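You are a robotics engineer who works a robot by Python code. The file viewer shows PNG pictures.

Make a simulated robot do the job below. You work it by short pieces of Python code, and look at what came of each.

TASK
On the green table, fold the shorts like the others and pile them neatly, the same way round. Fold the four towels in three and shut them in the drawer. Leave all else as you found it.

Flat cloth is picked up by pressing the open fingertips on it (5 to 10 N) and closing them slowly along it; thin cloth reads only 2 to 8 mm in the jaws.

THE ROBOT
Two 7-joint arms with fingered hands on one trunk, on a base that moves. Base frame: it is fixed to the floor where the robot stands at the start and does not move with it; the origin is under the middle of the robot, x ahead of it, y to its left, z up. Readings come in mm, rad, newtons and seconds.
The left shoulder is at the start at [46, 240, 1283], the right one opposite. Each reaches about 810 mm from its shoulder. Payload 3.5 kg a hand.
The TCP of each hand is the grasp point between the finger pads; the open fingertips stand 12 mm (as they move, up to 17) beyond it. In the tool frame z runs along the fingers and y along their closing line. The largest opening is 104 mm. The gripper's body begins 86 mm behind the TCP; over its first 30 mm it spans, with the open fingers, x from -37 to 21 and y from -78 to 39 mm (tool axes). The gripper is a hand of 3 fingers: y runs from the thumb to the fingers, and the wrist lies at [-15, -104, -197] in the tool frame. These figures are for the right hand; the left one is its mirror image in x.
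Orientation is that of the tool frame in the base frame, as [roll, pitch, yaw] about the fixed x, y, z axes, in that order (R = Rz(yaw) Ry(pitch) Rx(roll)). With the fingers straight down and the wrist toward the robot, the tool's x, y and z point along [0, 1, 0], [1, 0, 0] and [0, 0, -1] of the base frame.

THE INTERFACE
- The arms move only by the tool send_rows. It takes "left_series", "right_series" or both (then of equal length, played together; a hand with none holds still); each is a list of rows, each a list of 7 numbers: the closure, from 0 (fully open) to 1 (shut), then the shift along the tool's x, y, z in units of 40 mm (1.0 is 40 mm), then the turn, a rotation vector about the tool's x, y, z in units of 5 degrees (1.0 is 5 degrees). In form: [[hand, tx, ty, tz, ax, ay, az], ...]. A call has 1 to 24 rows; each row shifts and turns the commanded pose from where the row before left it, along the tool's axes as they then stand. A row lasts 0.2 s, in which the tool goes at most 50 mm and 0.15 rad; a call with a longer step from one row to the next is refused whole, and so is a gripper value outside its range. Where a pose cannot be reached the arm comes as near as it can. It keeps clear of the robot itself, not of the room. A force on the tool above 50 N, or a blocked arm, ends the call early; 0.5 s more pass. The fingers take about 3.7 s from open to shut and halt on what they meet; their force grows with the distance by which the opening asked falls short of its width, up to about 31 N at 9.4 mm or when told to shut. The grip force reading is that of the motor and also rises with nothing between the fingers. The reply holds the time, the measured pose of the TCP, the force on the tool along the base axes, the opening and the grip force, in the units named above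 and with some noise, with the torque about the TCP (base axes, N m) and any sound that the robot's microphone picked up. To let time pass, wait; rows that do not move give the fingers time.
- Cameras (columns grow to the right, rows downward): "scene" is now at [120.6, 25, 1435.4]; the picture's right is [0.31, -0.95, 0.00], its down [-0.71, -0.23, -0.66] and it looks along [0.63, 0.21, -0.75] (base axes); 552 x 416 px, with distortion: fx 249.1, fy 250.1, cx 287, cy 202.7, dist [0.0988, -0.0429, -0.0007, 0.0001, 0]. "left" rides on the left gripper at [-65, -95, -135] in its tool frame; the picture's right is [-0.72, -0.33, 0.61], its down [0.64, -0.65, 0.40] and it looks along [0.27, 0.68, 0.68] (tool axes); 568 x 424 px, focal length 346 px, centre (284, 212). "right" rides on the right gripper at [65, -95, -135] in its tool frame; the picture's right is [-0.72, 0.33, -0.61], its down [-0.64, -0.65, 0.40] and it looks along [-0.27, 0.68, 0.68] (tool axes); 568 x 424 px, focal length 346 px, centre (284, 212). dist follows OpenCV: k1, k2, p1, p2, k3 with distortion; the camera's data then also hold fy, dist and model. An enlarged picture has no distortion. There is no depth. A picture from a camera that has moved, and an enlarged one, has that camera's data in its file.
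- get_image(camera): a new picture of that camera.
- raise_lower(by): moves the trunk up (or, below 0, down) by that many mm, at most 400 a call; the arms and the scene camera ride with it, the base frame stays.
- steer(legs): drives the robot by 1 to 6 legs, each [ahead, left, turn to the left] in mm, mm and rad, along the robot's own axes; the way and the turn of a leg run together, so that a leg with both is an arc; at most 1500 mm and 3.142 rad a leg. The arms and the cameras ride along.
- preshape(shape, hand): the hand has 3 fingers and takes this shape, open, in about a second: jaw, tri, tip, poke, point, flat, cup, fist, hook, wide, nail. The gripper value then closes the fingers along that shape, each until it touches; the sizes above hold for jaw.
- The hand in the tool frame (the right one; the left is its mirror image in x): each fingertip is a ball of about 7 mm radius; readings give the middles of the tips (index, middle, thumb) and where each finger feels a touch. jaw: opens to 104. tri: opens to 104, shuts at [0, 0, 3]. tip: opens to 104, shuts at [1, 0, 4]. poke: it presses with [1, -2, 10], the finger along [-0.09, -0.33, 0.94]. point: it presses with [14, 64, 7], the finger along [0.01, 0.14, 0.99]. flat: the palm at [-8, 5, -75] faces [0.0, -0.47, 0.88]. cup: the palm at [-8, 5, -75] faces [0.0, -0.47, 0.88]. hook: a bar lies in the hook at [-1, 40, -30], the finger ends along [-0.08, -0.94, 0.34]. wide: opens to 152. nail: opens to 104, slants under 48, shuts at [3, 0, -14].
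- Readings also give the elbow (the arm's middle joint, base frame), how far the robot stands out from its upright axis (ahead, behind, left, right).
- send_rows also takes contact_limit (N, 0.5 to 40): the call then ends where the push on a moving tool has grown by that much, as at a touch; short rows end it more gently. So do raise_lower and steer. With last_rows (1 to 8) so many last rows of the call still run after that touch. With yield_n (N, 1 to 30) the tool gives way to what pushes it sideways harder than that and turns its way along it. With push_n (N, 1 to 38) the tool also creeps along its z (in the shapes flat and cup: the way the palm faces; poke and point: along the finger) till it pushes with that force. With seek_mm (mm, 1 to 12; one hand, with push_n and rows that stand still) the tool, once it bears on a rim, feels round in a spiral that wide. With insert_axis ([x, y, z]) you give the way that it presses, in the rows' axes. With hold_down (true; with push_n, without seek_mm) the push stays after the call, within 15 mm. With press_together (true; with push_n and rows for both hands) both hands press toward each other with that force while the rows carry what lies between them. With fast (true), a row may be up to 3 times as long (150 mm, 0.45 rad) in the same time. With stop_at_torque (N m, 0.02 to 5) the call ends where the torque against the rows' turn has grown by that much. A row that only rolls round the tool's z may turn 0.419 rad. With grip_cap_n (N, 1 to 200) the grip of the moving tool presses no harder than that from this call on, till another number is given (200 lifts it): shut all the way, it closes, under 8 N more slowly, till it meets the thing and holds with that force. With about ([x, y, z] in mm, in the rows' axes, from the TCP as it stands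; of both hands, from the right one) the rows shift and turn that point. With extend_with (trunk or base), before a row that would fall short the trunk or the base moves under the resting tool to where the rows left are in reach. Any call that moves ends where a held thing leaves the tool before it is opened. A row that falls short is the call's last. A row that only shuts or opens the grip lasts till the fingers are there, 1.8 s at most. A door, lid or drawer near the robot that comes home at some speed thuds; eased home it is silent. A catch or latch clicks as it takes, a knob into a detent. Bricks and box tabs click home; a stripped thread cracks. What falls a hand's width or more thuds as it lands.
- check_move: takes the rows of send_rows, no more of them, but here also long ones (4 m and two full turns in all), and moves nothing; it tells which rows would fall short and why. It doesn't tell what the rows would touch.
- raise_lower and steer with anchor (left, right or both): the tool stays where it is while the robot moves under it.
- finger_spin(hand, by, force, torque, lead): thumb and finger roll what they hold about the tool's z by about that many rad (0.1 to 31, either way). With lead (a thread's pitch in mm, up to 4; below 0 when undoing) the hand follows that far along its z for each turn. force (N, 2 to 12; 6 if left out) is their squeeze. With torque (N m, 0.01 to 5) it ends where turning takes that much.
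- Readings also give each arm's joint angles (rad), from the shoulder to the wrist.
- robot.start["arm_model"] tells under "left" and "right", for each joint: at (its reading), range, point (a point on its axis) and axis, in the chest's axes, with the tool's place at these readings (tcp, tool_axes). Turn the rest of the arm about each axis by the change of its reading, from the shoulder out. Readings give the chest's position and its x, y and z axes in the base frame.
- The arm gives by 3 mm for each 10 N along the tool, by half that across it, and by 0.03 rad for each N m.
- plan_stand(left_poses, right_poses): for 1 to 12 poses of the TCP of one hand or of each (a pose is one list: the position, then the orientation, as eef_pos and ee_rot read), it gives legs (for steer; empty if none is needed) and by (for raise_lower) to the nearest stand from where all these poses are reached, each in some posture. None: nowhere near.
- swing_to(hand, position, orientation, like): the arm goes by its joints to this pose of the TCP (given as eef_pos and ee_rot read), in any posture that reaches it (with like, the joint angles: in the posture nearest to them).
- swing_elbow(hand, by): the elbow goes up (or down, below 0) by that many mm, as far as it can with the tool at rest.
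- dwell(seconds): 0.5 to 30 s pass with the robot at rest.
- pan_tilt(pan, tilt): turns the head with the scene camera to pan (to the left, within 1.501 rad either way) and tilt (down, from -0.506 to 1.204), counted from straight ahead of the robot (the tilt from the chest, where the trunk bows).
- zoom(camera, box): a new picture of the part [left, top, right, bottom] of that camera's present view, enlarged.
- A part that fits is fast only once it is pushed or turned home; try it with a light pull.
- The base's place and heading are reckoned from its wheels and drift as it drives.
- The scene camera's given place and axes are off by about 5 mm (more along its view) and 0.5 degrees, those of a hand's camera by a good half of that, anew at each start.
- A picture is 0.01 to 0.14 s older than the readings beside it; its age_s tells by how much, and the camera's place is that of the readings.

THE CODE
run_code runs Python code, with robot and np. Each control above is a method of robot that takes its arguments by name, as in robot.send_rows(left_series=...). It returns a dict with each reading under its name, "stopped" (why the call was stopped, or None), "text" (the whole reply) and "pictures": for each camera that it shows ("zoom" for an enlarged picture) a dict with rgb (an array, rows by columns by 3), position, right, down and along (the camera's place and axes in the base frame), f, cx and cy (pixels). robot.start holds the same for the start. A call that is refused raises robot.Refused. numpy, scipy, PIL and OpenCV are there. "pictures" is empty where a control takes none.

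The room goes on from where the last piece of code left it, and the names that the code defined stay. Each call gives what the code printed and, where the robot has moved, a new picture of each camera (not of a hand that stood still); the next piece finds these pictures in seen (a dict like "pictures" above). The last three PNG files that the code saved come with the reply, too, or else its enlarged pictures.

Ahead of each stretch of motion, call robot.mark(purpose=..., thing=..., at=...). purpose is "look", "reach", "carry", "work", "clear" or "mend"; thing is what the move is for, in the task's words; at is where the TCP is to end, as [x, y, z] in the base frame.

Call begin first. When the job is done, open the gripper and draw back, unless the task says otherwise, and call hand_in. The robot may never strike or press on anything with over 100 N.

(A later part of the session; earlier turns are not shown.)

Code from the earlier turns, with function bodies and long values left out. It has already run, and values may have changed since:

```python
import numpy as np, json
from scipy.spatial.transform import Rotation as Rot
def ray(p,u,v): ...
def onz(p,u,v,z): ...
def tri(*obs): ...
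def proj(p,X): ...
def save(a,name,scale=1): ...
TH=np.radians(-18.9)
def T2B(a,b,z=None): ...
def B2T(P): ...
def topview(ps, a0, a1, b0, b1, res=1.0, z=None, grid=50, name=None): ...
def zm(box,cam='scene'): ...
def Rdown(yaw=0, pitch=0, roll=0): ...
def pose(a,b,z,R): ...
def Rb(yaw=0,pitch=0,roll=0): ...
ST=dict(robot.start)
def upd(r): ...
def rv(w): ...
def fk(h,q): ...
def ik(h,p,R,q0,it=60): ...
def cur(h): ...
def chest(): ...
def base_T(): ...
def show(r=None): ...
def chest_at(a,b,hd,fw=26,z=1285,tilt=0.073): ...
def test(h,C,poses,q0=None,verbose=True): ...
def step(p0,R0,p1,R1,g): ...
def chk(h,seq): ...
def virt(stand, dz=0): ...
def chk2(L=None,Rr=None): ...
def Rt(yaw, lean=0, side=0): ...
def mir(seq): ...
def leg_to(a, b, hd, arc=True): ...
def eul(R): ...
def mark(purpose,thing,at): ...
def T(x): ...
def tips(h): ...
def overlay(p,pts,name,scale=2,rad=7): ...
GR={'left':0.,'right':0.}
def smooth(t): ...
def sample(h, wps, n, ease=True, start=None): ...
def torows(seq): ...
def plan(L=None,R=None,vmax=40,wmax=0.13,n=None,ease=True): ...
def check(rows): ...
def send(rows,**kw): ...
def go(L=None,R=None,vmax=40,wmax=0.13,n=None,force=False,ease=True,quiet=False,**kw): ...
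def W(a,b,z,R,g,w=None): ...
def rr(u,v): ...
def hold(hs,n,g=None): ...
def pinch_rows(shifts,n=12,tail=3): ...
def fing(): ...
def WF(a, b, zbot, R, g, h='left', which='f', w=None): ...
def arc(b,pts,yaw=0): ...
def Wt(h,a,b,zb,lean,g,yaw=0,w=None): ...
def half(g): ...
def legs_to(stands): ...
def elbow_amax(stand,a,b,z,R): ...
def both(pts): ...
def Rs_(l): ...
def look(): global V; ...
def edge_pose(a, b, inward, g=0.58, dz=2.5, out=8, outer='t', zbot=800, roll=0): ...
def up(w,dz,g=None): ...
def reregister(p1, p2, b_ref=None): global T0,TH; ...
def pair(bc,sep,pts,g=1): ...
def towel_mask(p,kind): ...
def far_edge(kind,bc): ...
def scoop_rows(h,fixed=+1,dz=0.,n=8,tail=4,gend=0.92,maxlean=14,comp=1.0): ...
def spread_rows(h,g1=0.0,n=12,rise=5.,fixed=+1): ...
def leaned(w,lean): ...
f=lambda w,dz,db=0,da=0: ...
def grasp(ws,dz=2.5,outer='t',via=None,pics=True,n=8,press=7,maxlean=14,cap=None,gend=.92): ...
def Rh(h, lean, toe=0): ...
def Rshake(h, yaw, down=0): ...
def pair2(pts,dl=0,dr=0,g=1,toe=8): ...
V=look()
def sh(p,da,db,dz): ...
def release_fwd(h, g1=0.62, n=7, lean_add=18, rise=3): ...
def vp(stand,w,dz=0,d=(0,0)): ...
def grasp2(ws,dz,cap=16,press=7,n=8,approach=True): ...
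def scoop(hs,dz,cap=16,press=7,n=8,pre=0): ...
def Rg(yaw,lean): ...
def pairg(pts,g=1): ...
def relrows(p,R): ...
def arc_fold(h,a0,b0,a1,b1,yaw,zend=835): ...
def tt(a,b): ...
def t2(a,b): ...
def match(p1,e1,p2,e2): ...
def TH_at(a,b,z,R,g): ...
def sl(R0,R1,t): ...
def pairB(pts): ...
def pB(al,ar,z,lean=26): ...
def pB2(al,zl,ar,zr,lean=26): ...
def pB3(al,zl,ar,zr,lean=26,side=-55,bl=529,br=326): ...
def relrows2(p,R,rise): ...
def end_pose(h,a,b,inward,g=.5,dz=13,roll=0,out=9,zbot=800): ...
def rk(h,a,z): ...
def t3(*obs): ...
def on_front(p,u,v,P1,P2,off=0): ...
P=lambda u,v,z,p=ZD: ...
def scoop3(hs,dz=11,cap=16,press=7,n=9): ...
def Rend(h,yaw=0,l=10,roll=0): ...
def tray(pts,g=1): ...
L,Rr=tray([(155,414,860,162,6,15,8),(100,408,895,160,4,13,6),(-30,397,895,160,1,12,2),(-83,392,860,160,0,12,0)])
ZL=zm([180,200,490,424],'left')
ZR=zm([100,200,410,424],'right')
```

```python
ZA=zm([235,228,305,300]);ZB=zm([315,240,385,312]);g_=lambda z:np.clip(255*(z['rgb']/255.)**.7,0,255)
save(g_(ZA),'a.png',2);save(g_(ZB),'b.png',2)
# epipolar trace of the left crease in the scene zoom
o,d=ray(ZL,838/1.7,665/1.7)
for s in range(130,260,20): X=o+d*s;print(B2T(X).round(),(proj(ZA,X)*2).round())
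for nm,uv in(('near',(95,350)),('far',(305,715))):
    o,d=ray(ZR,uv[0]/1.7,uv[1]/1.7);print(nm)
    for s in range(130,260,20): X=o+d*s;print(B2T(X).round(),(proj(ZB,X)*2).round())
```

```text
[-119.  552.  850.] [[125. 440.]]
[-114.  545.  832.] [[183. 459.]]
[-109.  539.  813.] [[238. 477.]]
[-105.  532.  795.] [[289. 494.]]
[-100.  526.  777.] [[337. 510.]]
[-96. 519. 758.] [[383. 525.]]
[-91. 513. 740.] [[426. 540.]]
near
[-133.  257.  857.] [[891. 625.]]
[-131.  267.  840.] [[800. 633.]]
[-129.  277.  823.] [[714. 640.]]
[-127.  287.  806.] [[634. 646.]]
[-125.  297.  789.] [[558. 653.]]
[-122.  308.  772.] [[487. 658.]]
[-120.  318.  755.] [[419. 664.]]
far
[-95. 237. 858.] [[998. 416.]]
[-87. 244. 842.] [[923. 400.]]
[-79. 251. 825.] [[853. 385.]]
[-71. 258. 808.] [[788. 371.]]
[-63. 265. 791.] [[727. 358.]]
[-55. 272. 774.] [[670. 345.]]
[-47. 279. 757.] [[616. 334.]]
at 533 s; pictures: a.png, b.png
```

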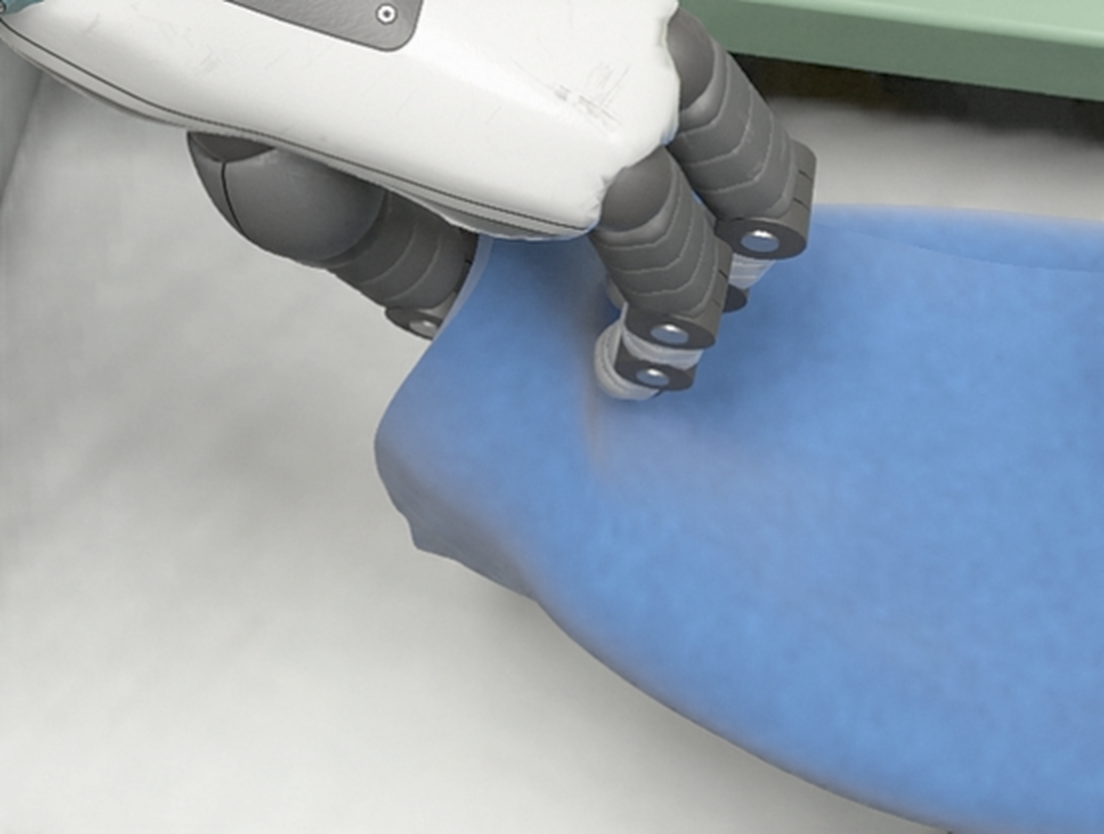

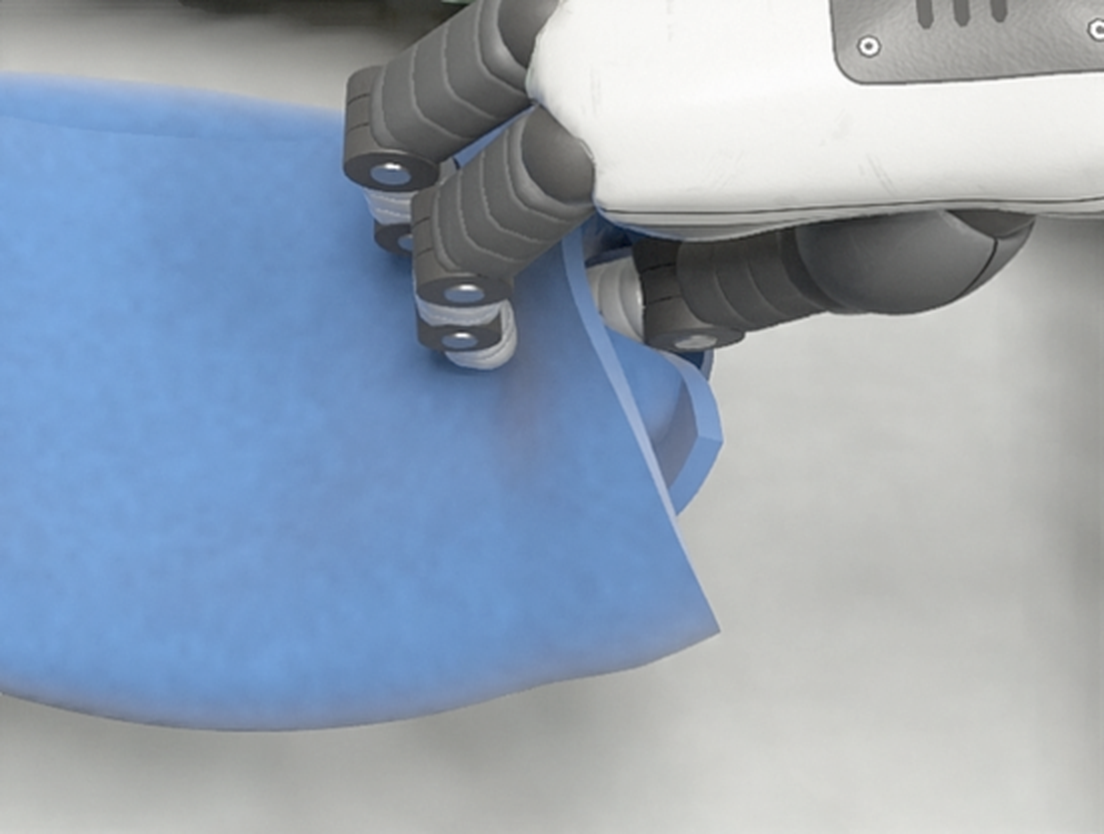

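```python
def two(al,ar,zl,zr,s=162,l=12,bc_=392,g=1): return W(al,bc_+s/2,zl,Rend('left',0,l),g),W(ar,bc_-s/2,zr,Rend('right',0,l),g)
P=[two(-95,-68,795,795,s=160),two(-88,-66,760,752,s=162),two(-82,-78,735,730,s=165)]
go([p[0] for p in P],[p[1] for p in P],vmax=18)
def views(box=[200,200,400,350]):
    look();save(zm(box)['rgb'],'a.png',1.5)
    save(np.clip(255*(np.hstack([V['left']['rgb'],V['right']['rgb']])/255.)**.75,0,255),'c.png',1.4)
views()
```

```text
stopped: None []
left [-81.9 474.1 735.1] F [-0.3, -0.5, 0.2] w 8.4 g 7.1 elb [-291.  779.  960.] q [ 0.45  0.53 -0.84  1.61  1.37 -0.99 -1.17]
right [-77.6 309.8 730.3] F [0.2, -0.4, 0.2] w 8.7 g 6.9 elb [-171.  -28. 1072.] q [ 1.08  0.8  -1.83  1.67  2.05 -0.33 -1.32]
base [-438.8  399.     2.8] chest [-397.  399. 1213.] [ 0.118 -0.028  0.993] t 535.4
at 536 s; pictures: scene, right, left, a.png, c.png
```

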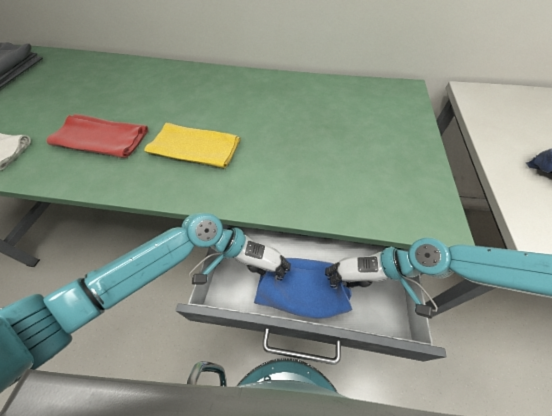

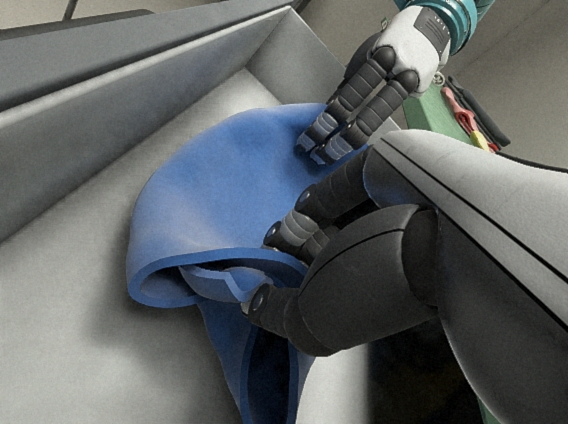

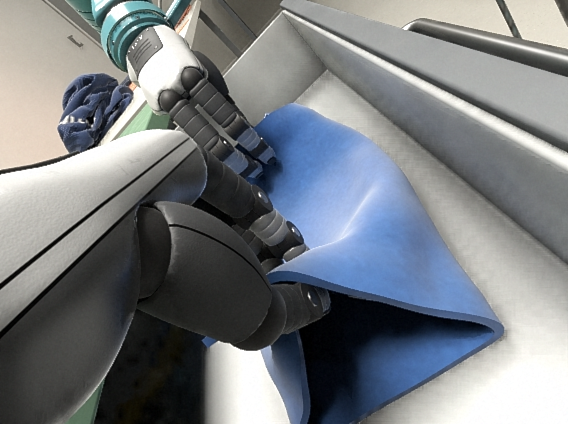

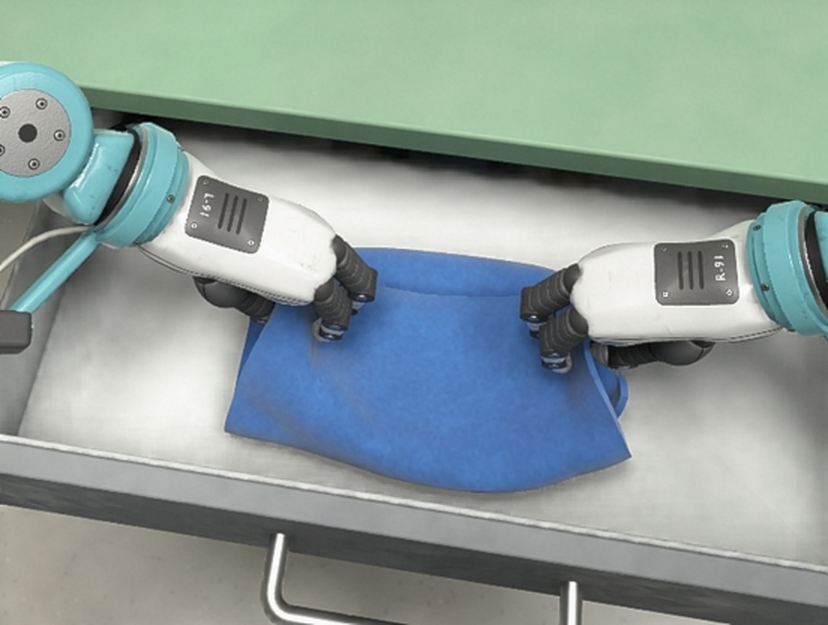

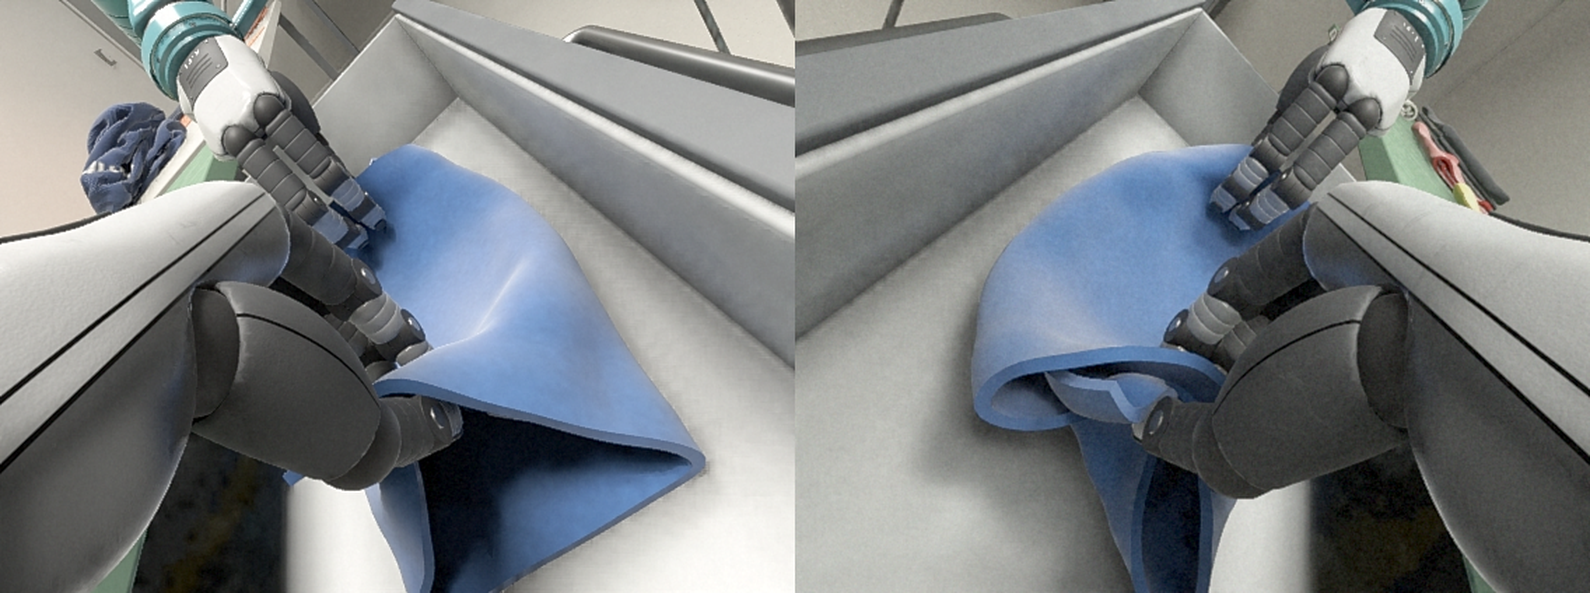

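```python
for nm,p,uv,z in(('L near crease',V['left'],(503,330),679),('L floor edge',V['left'],(360,423),676),('L far apex (extrap.)',V['left'],(307,455),680),
   ('R far loop',V['right'],(270,440),680),('R near loop',V['right'],(133,305),700)):
    print(nm,B2T(onz(p,*uv,z)).round())
for b in(500,512,524):
    o,d=ray(V['left'],305,420);O=B2T(o);D=B2T(o+d)-O;print('L far wall',(O+D*(b-O[1])/D[1]).round())
topview([V['scene']],-220,30,200,600,res=.5,z=685,name='b.png')
```

```text
L near crease [-142.  520.  679.]
L floor edge [-61. 520. 676.]
L far apex (extrap.) [-28. 522. 680.]
R far loop [-24. 267. 680.]
R near loop [-124.  274.  700.]
L far wall [-23. 500. 668.]
L far wall [-39. 512. 690.]
L far wall [-54. 524. 713.]
at 536 s; pictures: b.png
```

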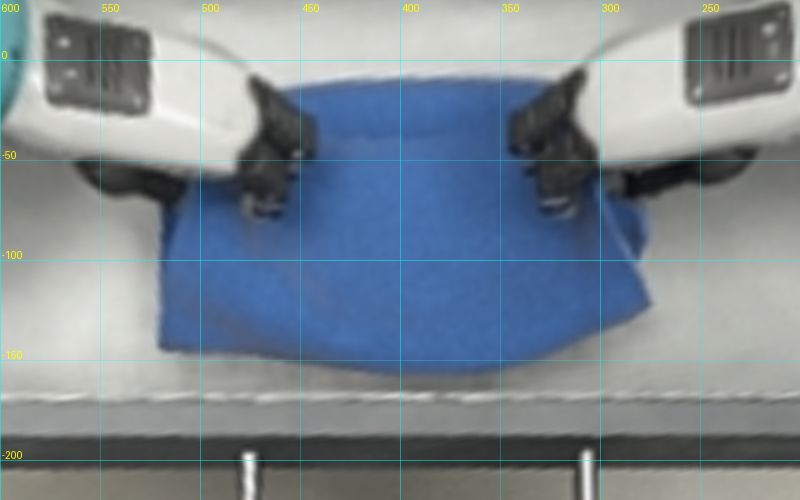

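```python
def open_out(h,g1=.3,n=9,trise=2,frise=0):
    p,R0=cur(h);g0=GR[h];wd=ST[h+'_width'];h0=max(half(1),wd/2+6.5);gs=1-(h0-8)/52
    upv=R0.T@np.array([0,0,1.]);F=np.array([0,h0,4.]);T0_=np.array([0,-h0,3.]);d0=(F-T0_)@upv
    seq=[(np.zeros(3),np.eye(3),g0)]
    for i,g in enumerate(np.linspace(gs,g1,n+1)[1:]):
        t=(i+1)/n;hh=half(g);want=d0+frise*t-trise*t
        th=np.linspace(-.5,.5,401);err=[abs((rv(np.array([x,0,0]))@np.array([0,2*hh,1.]))@upv-want) for x in th]
        R=rv(np.array([th[np.argmin(err)],0,0]));seq.append((F+upv*frise*t-R@np.array([0,hh,4.]),R,g))
    return torows(seq)
P=[two(-84,-81,712,710,s=166),two(-85,-83,695,694,s=167)]
go([p[0] for p in P],[p[1] for p in P],vmax=14)
views()
```

```text
stopped: None []
left [-85.2 476.2 695.3] F [-0.1, -0.5, 1.8] w 8.4 g 7.4 elb [-294.  764.  951.] q [ 0.43  0.48 -0.85  1.46  1.41 -0.96 -1.32]
right [-83.5 308.4 695.7] F [-0.8, -0.2, 4.3] w 8.7 g 12.2 elb [-187.  -18. 1042.] q [ 0.92  0.76 -1.71  1.55  2.11 -0.38 -1.48]
base [-438.9  399.     2.8] chest [-397.  399. 1213.] [ 0.118 -0.028  0.993] t 536.8
at 537 s; pictures: scene, right, left, a.png, c.png
```

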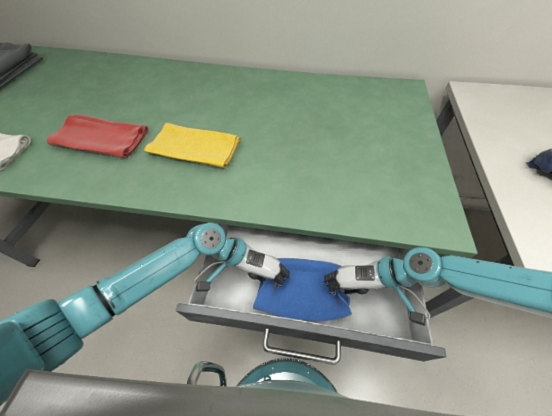

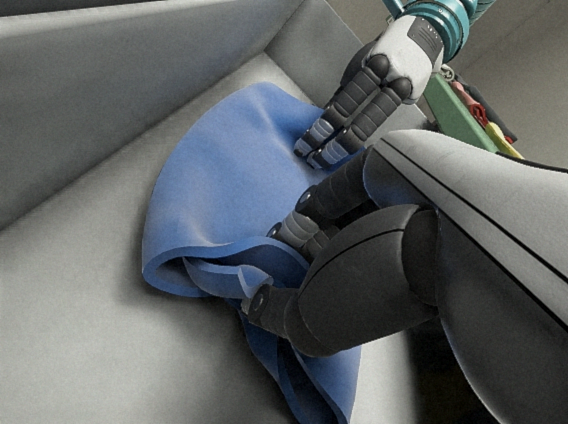

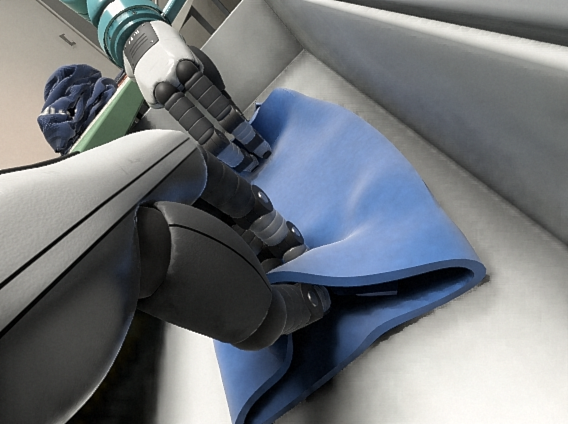

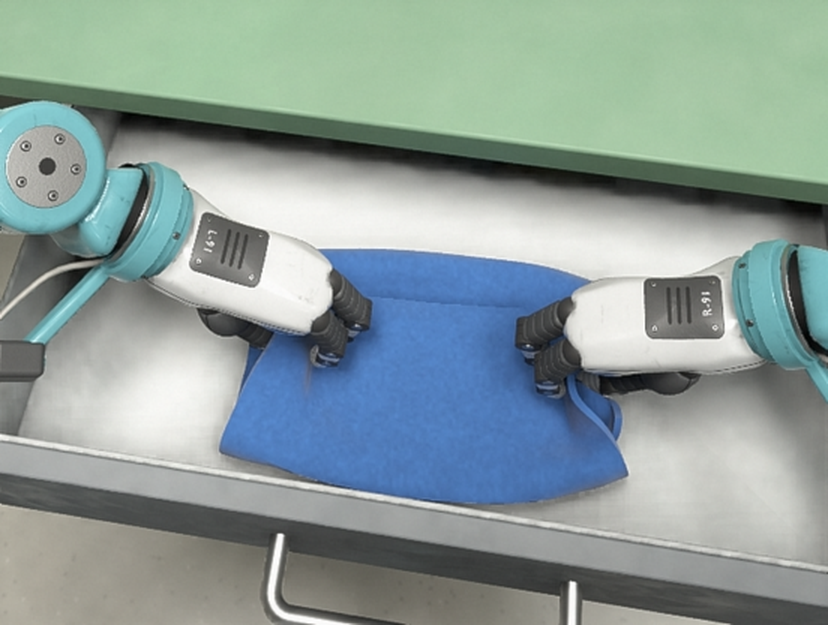

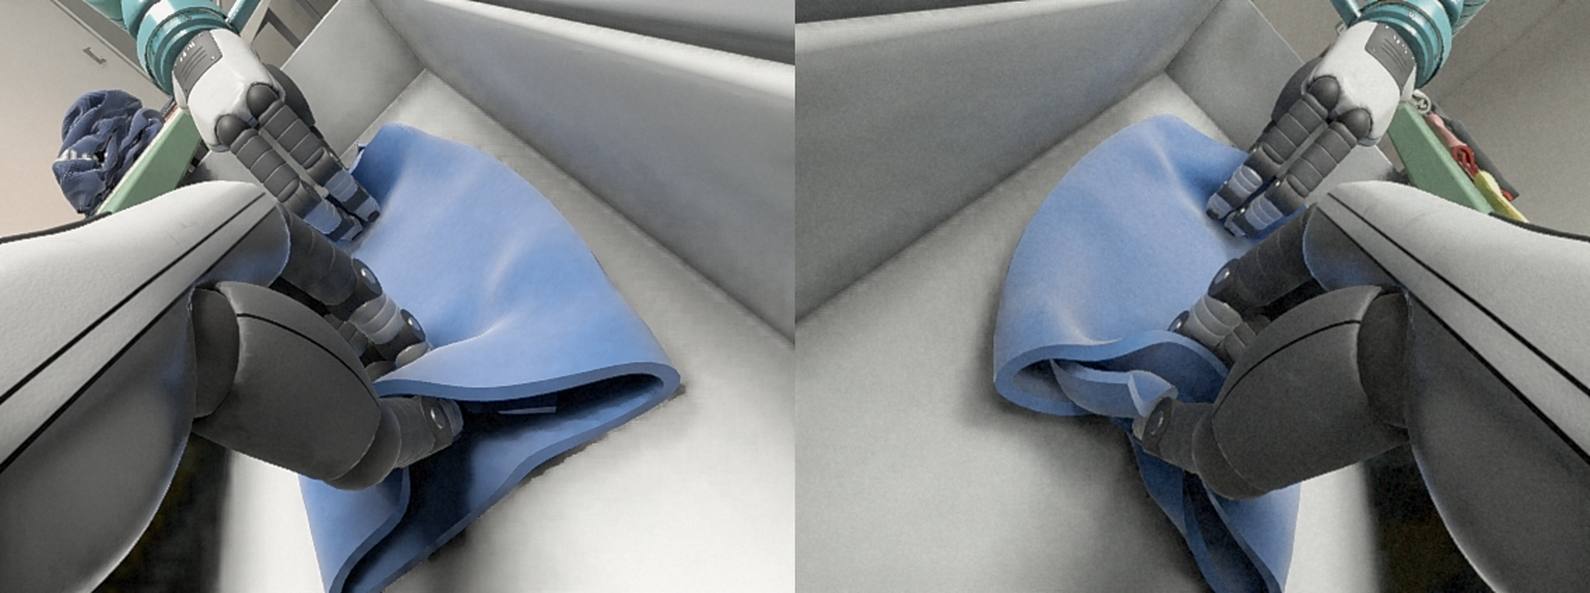

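```python
mark('clear','blue towel',T2B(-84,500,800))
show(send({h:open_out(h,g1=.3,n=9,trise=4,frise=2) for h in('left','right')}))
views()
```

```text
stopped: None []
left [-84.8 509.2 698.3] F [0.0, -0.5, 0.4] w 71.4 g 0.1 elb [-286.  780.  963.] q [ 0.47  0.54 -0.9   1.57  1.21 -1.02 -1.09]
right [-84.1 275.6 697. ] F [-0.3, -0.1, 0.4] w 74.9 g 0.1 elb [-146.  -13. 1093.] q [ 1.24  0.73 -2.12  1.65  1.88 -0.23 -1.06]
base [-438.9  399.     2.8] chest [-397.  399. 1213.] [ 0.118 -0.028  0.993] t 539.2
at 539 s; pictures: scene, right, left, a.png, c.png
```

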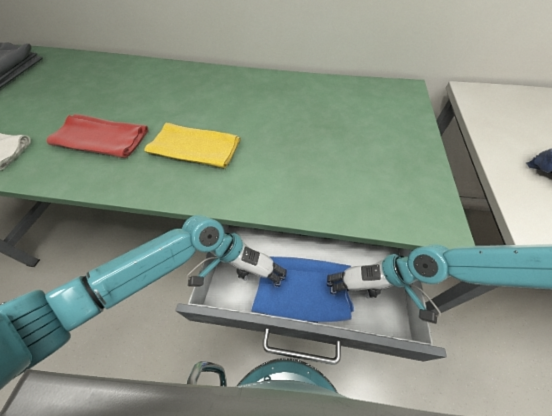

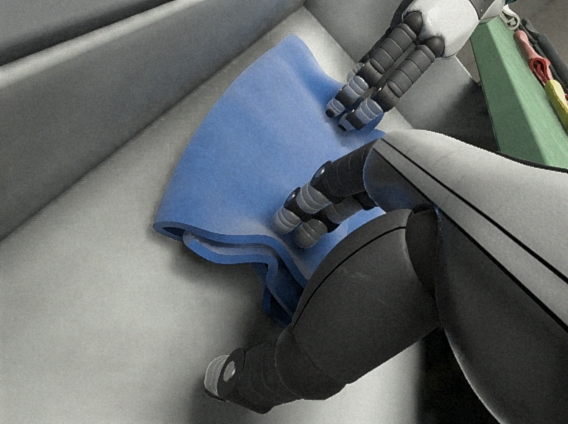

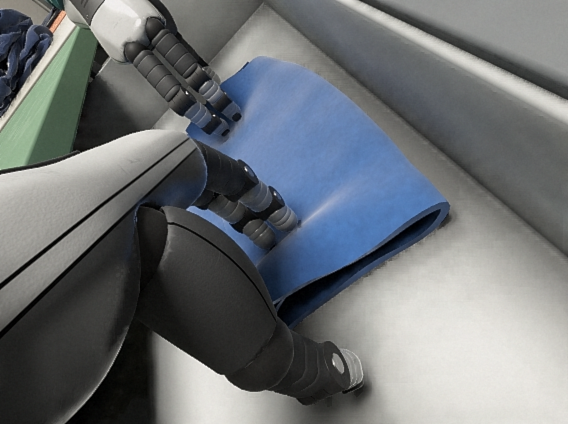

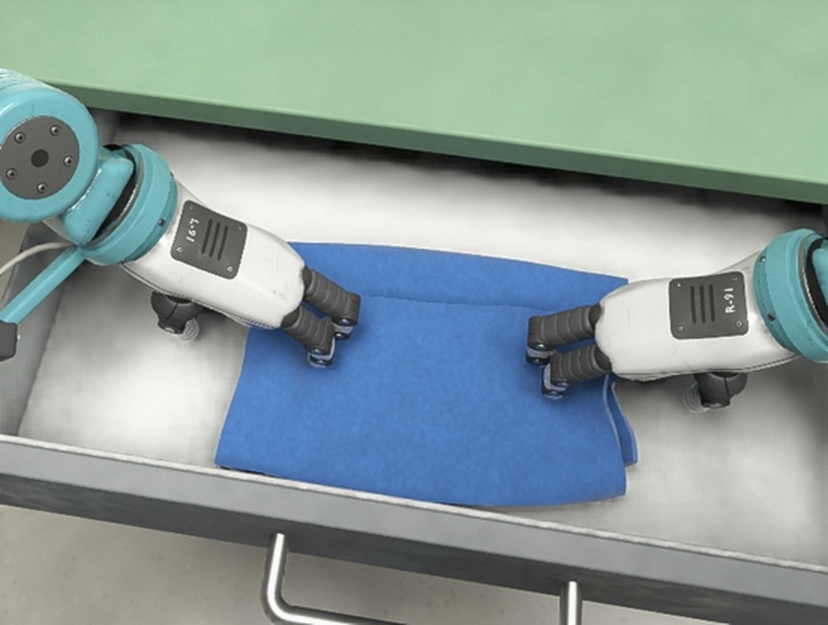

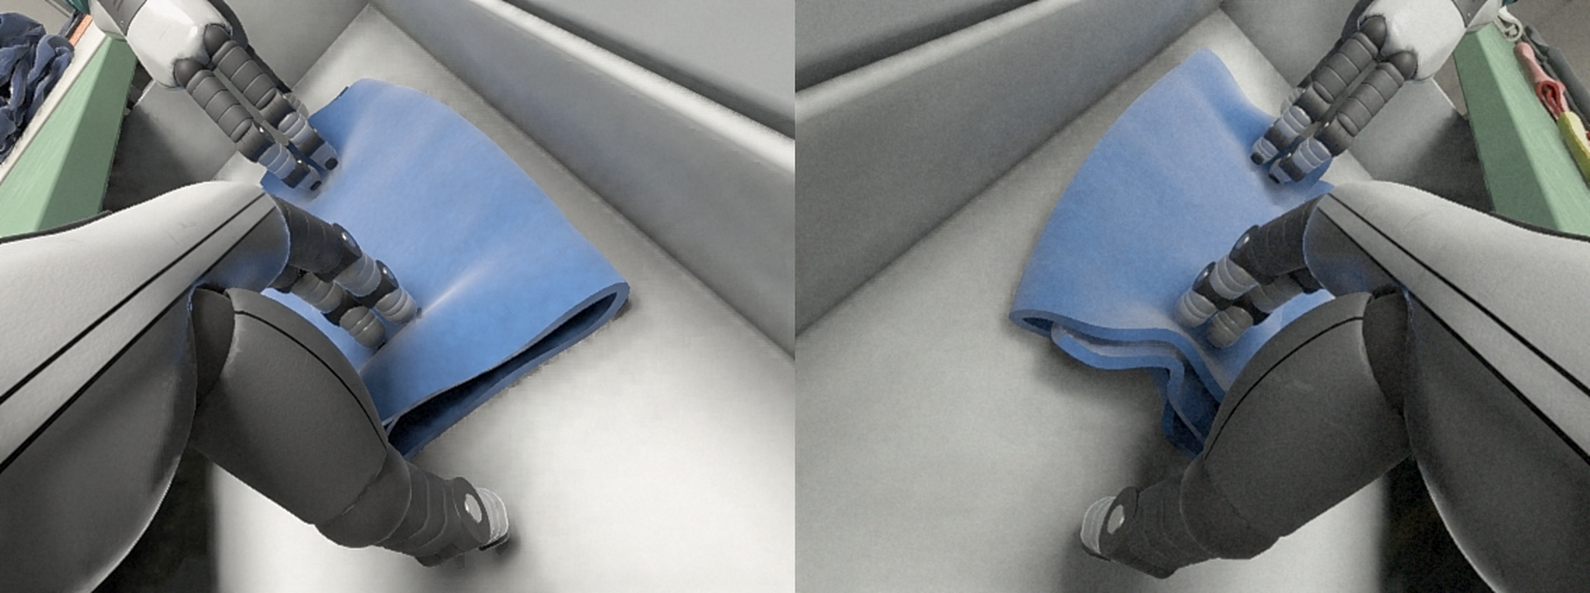

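```python
import inspect
show()
ws={}
for h in('left','right'):
    p,R=cur(h);A=B2T(p)
    ws[h]=[(p+[0,0,25],R,.3),(p+[0,0,120],R,.3)]
mark('clear','blue towel',ws['right'][-1][0])
go(ws['left'],ws['right'],vmax=32)
views()
topview([V['left'],V['right']],-220,40,120,660,res=.6,z=685,name='b.png')
```

```text
left [-84.8 509.2 698.3] F [0.0, -0.5, 0.4] w 71.4 g 0.1 elb [-286.  780.  963.] q [ 0.47  0.54 -0.9   1.57  1.21 -1.02 -1.09]
right [-84.1 275.6 697. ] F [-0.3, -0.1, 0.4] w 74.9 g 0.1 elb [-146.  -13. 1093.] q [ 1.24  0.73 -2.12  1.65  1.88 -0.23 -1.06]
base [-438.9  399.     2.8] chest [-397.  399. 1213.] [ 0.118 -0.028  0.993] t 539.2
stopped: None []
left [-85.4 509.2 817.9] F [-0.3, -0.4, -0.7] w 72.2 g 0.2 elb [-271.  811.  992.] q [ 0.57  0.65 -0.84  1.93  1.23 -1.22 -0.78]
right [-83.4 276.3 817.5] F [0.3, -0.7, -0.4] w 73.3 g 0.0 elb [-150.  -50. 1171.] q [ 1.57  0.89 -2.17  2.02  1.59 -0.37 -0.6 ]
base [-438.9  399.     2.8] chest [-397.  399. 1214.] [ 0.118 -0.028  0.993] t 540.8
at 541 s; pictures: scene, right, left, a.png, c.png, b.png
```

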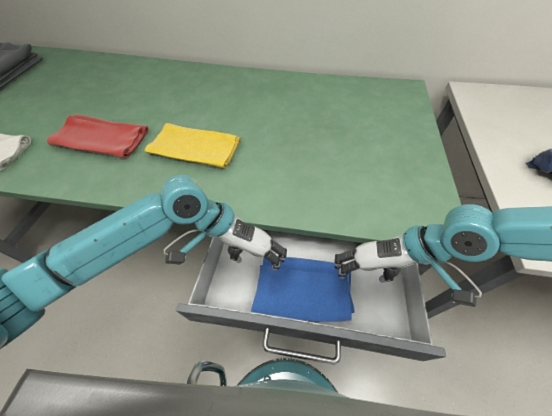

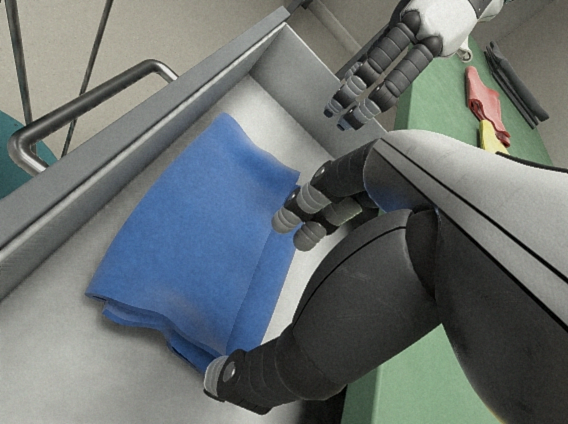

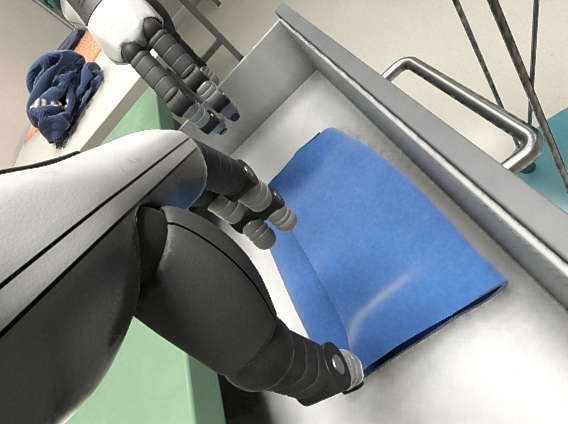

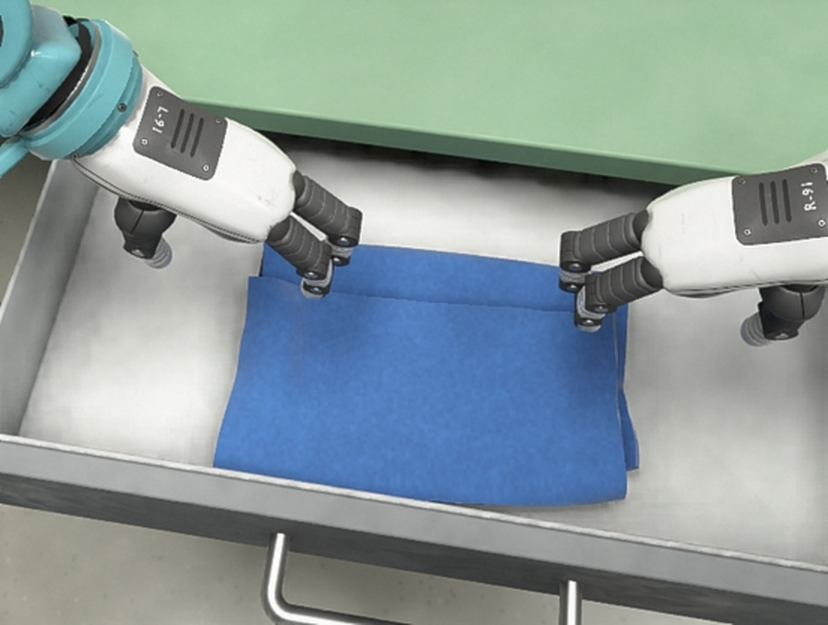

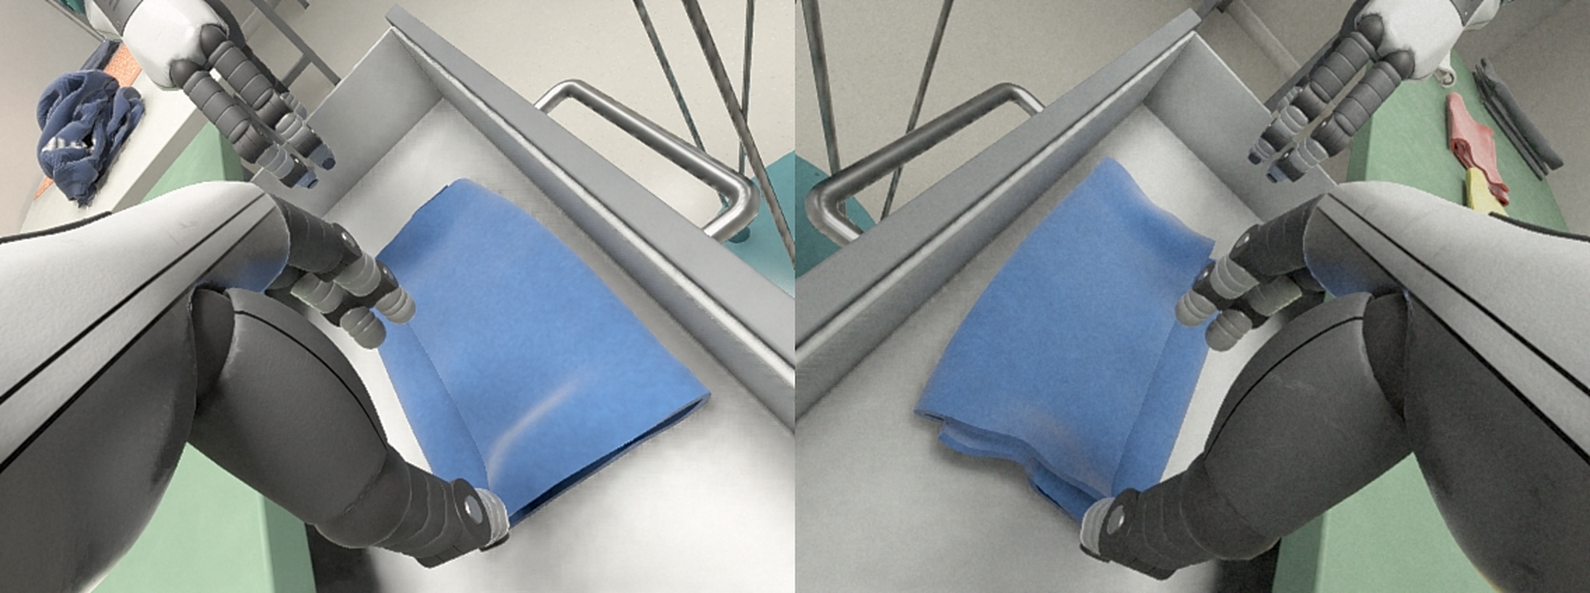

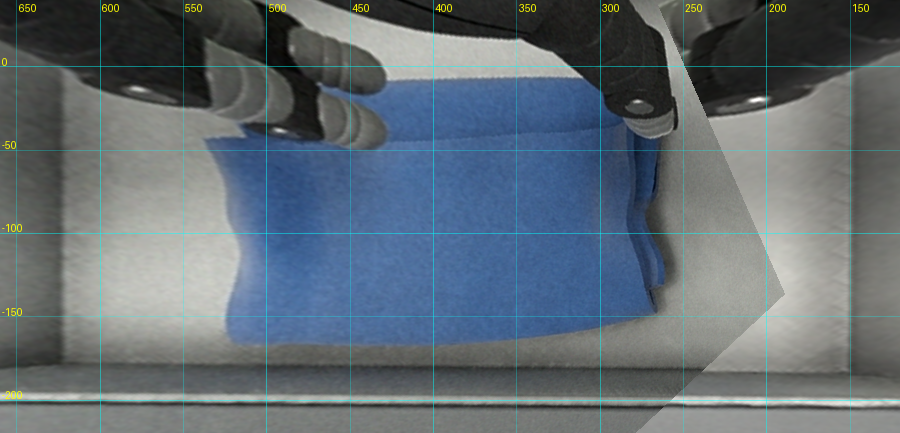

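```python
za=zm([70,250,250,400],'right');zb=zm([330,230,520,400],'left');zc=zm([270,110,400,220],'left')
f=lambda im:np.clip(255*(im/255.)**.7,0,255)
save(f(za['rgb']),'a.png',1.6);save(f(zb['rgb']),'b.png',1.6);save(f(zc['rgb']),'c.png',1.6)
```

```text
at 541 s; pictures: a.png, b.png, c.png
```

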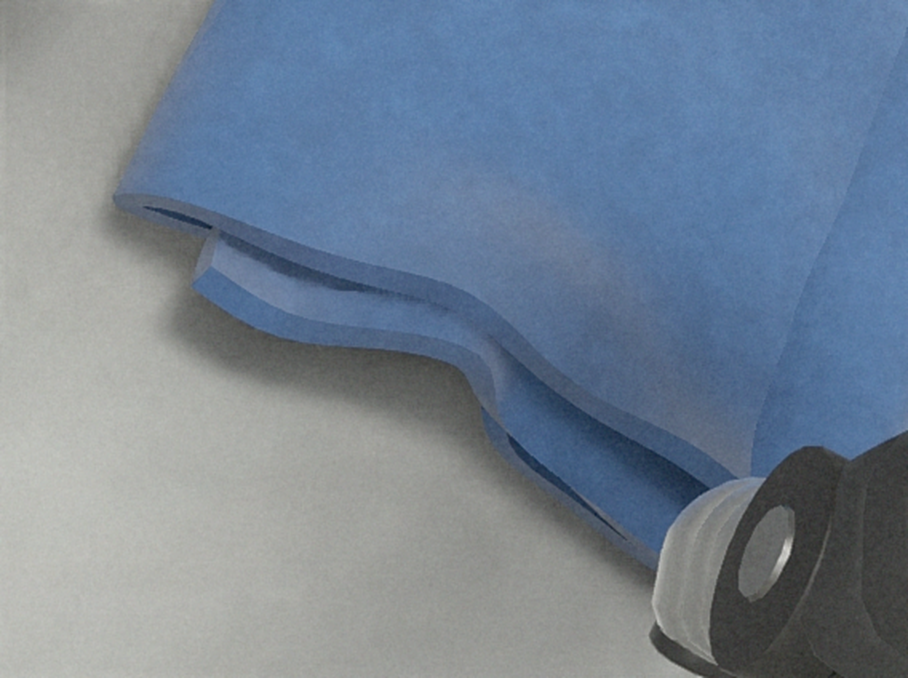

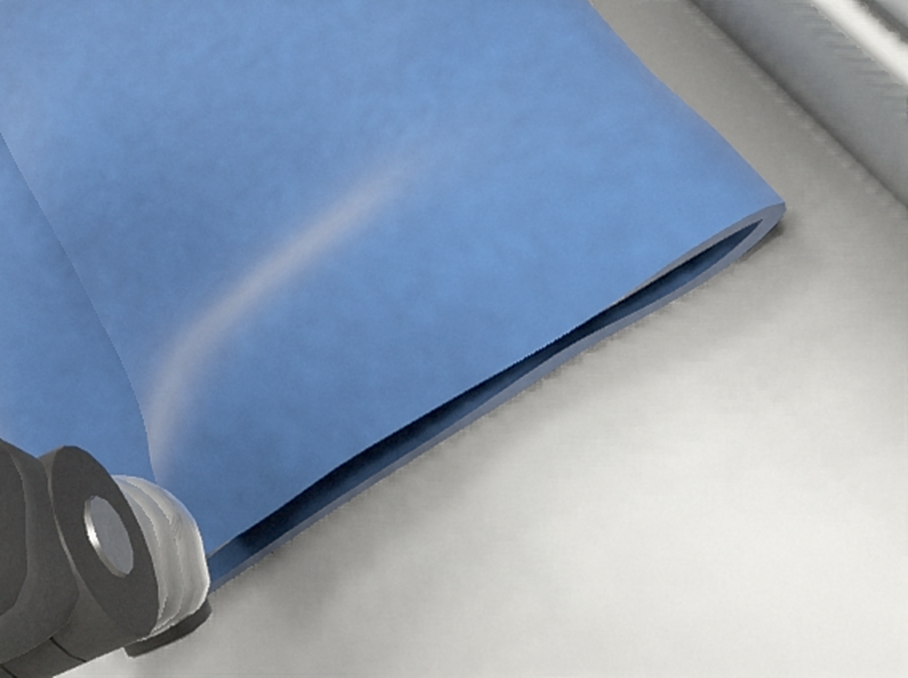

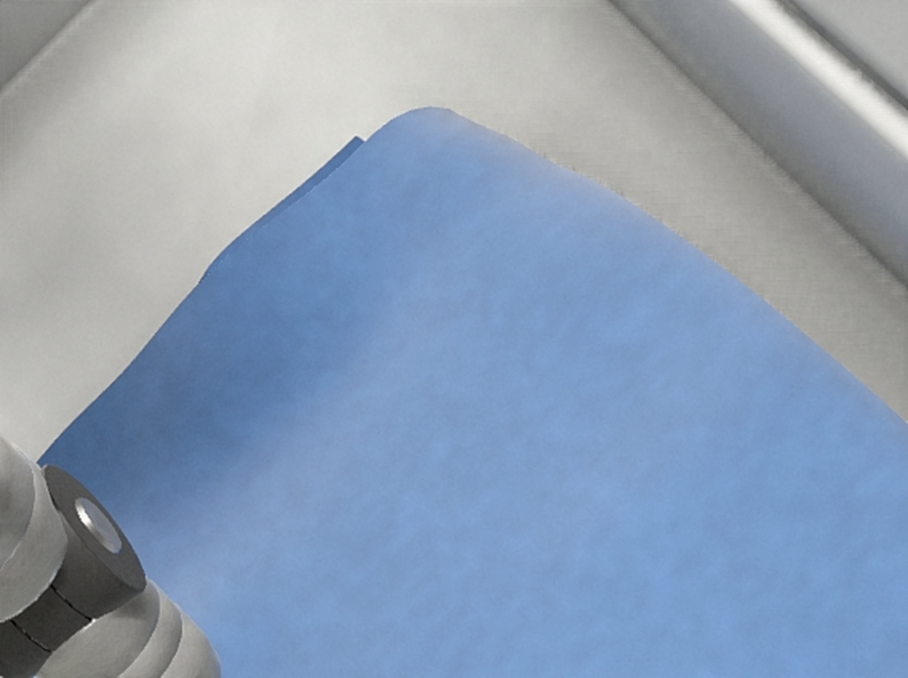

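```python
zs=zm([320,240,380,335]);save(f(zs['rgb']),'a.png',1.6);print(zs['rgb'].shape)
```

```text
(417, 552, 3)
at 541 s; pictures: a.png
```

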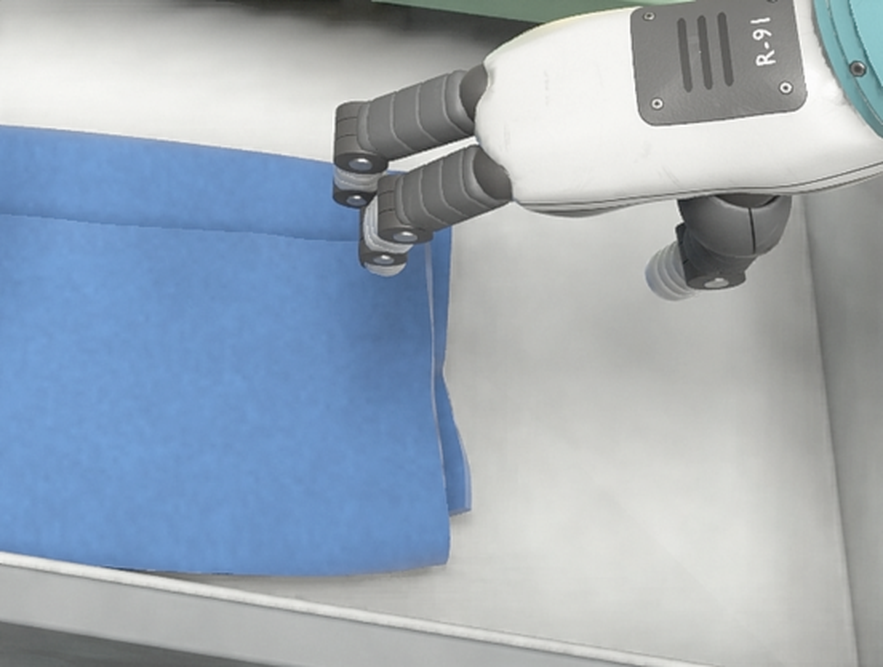

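```python
k=1.6
for nm,obs in {'midcorner':[(za,210/k,265/k),(zc,358/k,138/k),(zs,469/k,508/k)],'midcorner2':[(za,210/k,265/k),(zc,358/k,138/k)],'nearfold':[(za,118/k,198/k),(zc,445/k,108/k)],'nearfold_s':[(za,118/k,198/k),(zs,447/k,563/k)],'top_mid':[(za,470/k,295/k),(zs,435/k,380/k)],'pinch':[(za,480/k,345/k),(zs,443/k,373/k)]}.items():
    X,e=tri(*obs);print(nm,B2T(X).round(1),e)
```

```text
midcorner [-130.6  266.5  687.5] [1.7, 1.8, 2.6]
midcorner2 [-131.2  264.6  687.3] [0.8, 0.8]
nearfold [-147.6  267.8  680.5] [0.6, 0.6]
nearfold_s [-145.6  272.1  669.5] [1.4, 1.4]
top_mid [-92.1 281.4 693.1] [3.2, 3.2]
pinch [-86.  277.6 687.2] [2.0, 2.0]
at 541 s; pictures: none, as the robot has not moved
```

```python
look()
zy=zm([130,105,255,185]);zr=zm([35,100,160,175])
topview([V['scene'],zr,zy],0,450,600,1300,res=.7,z=808,name='b.png')
```

```text
at 541 s; pictures: b.png
```

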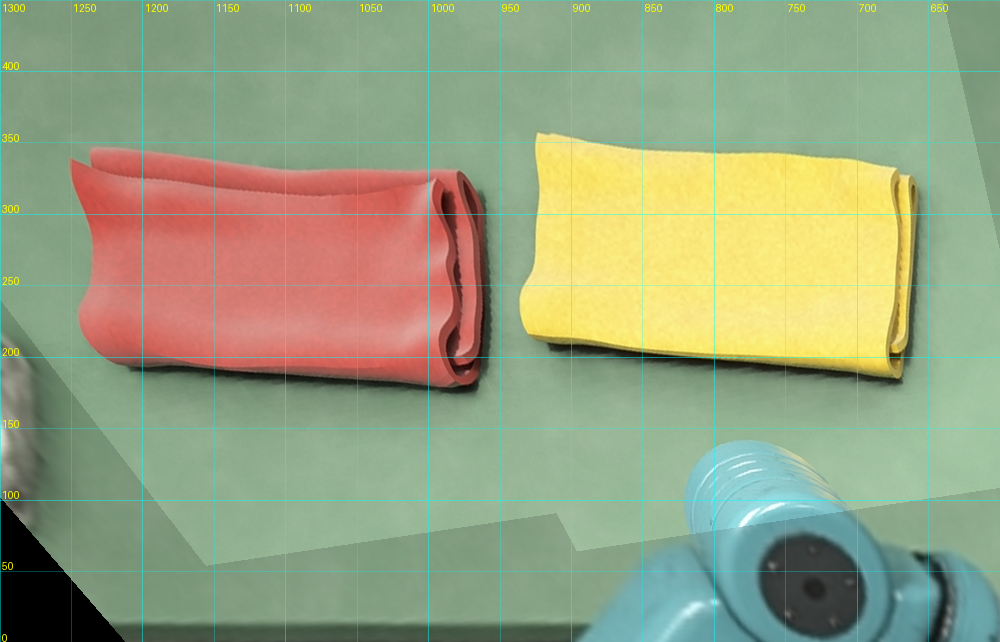

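```python
zq=zm([440,50,540,170],'right');save(f(zq['rgb']),'a.png',2)
save(zr['rgb'],'b.png',2);save(zy['rgb'],'c.png',2)
print(B2T(np.array(zq['position'])),B2T(np.array(zr['position'])))
```

```text
[-148.60216286  176.84665931  949.        ] [-300.26710598  411.24673403 1356.1       ]
at 541 s; pictures: a.png, b.png, c.png
```

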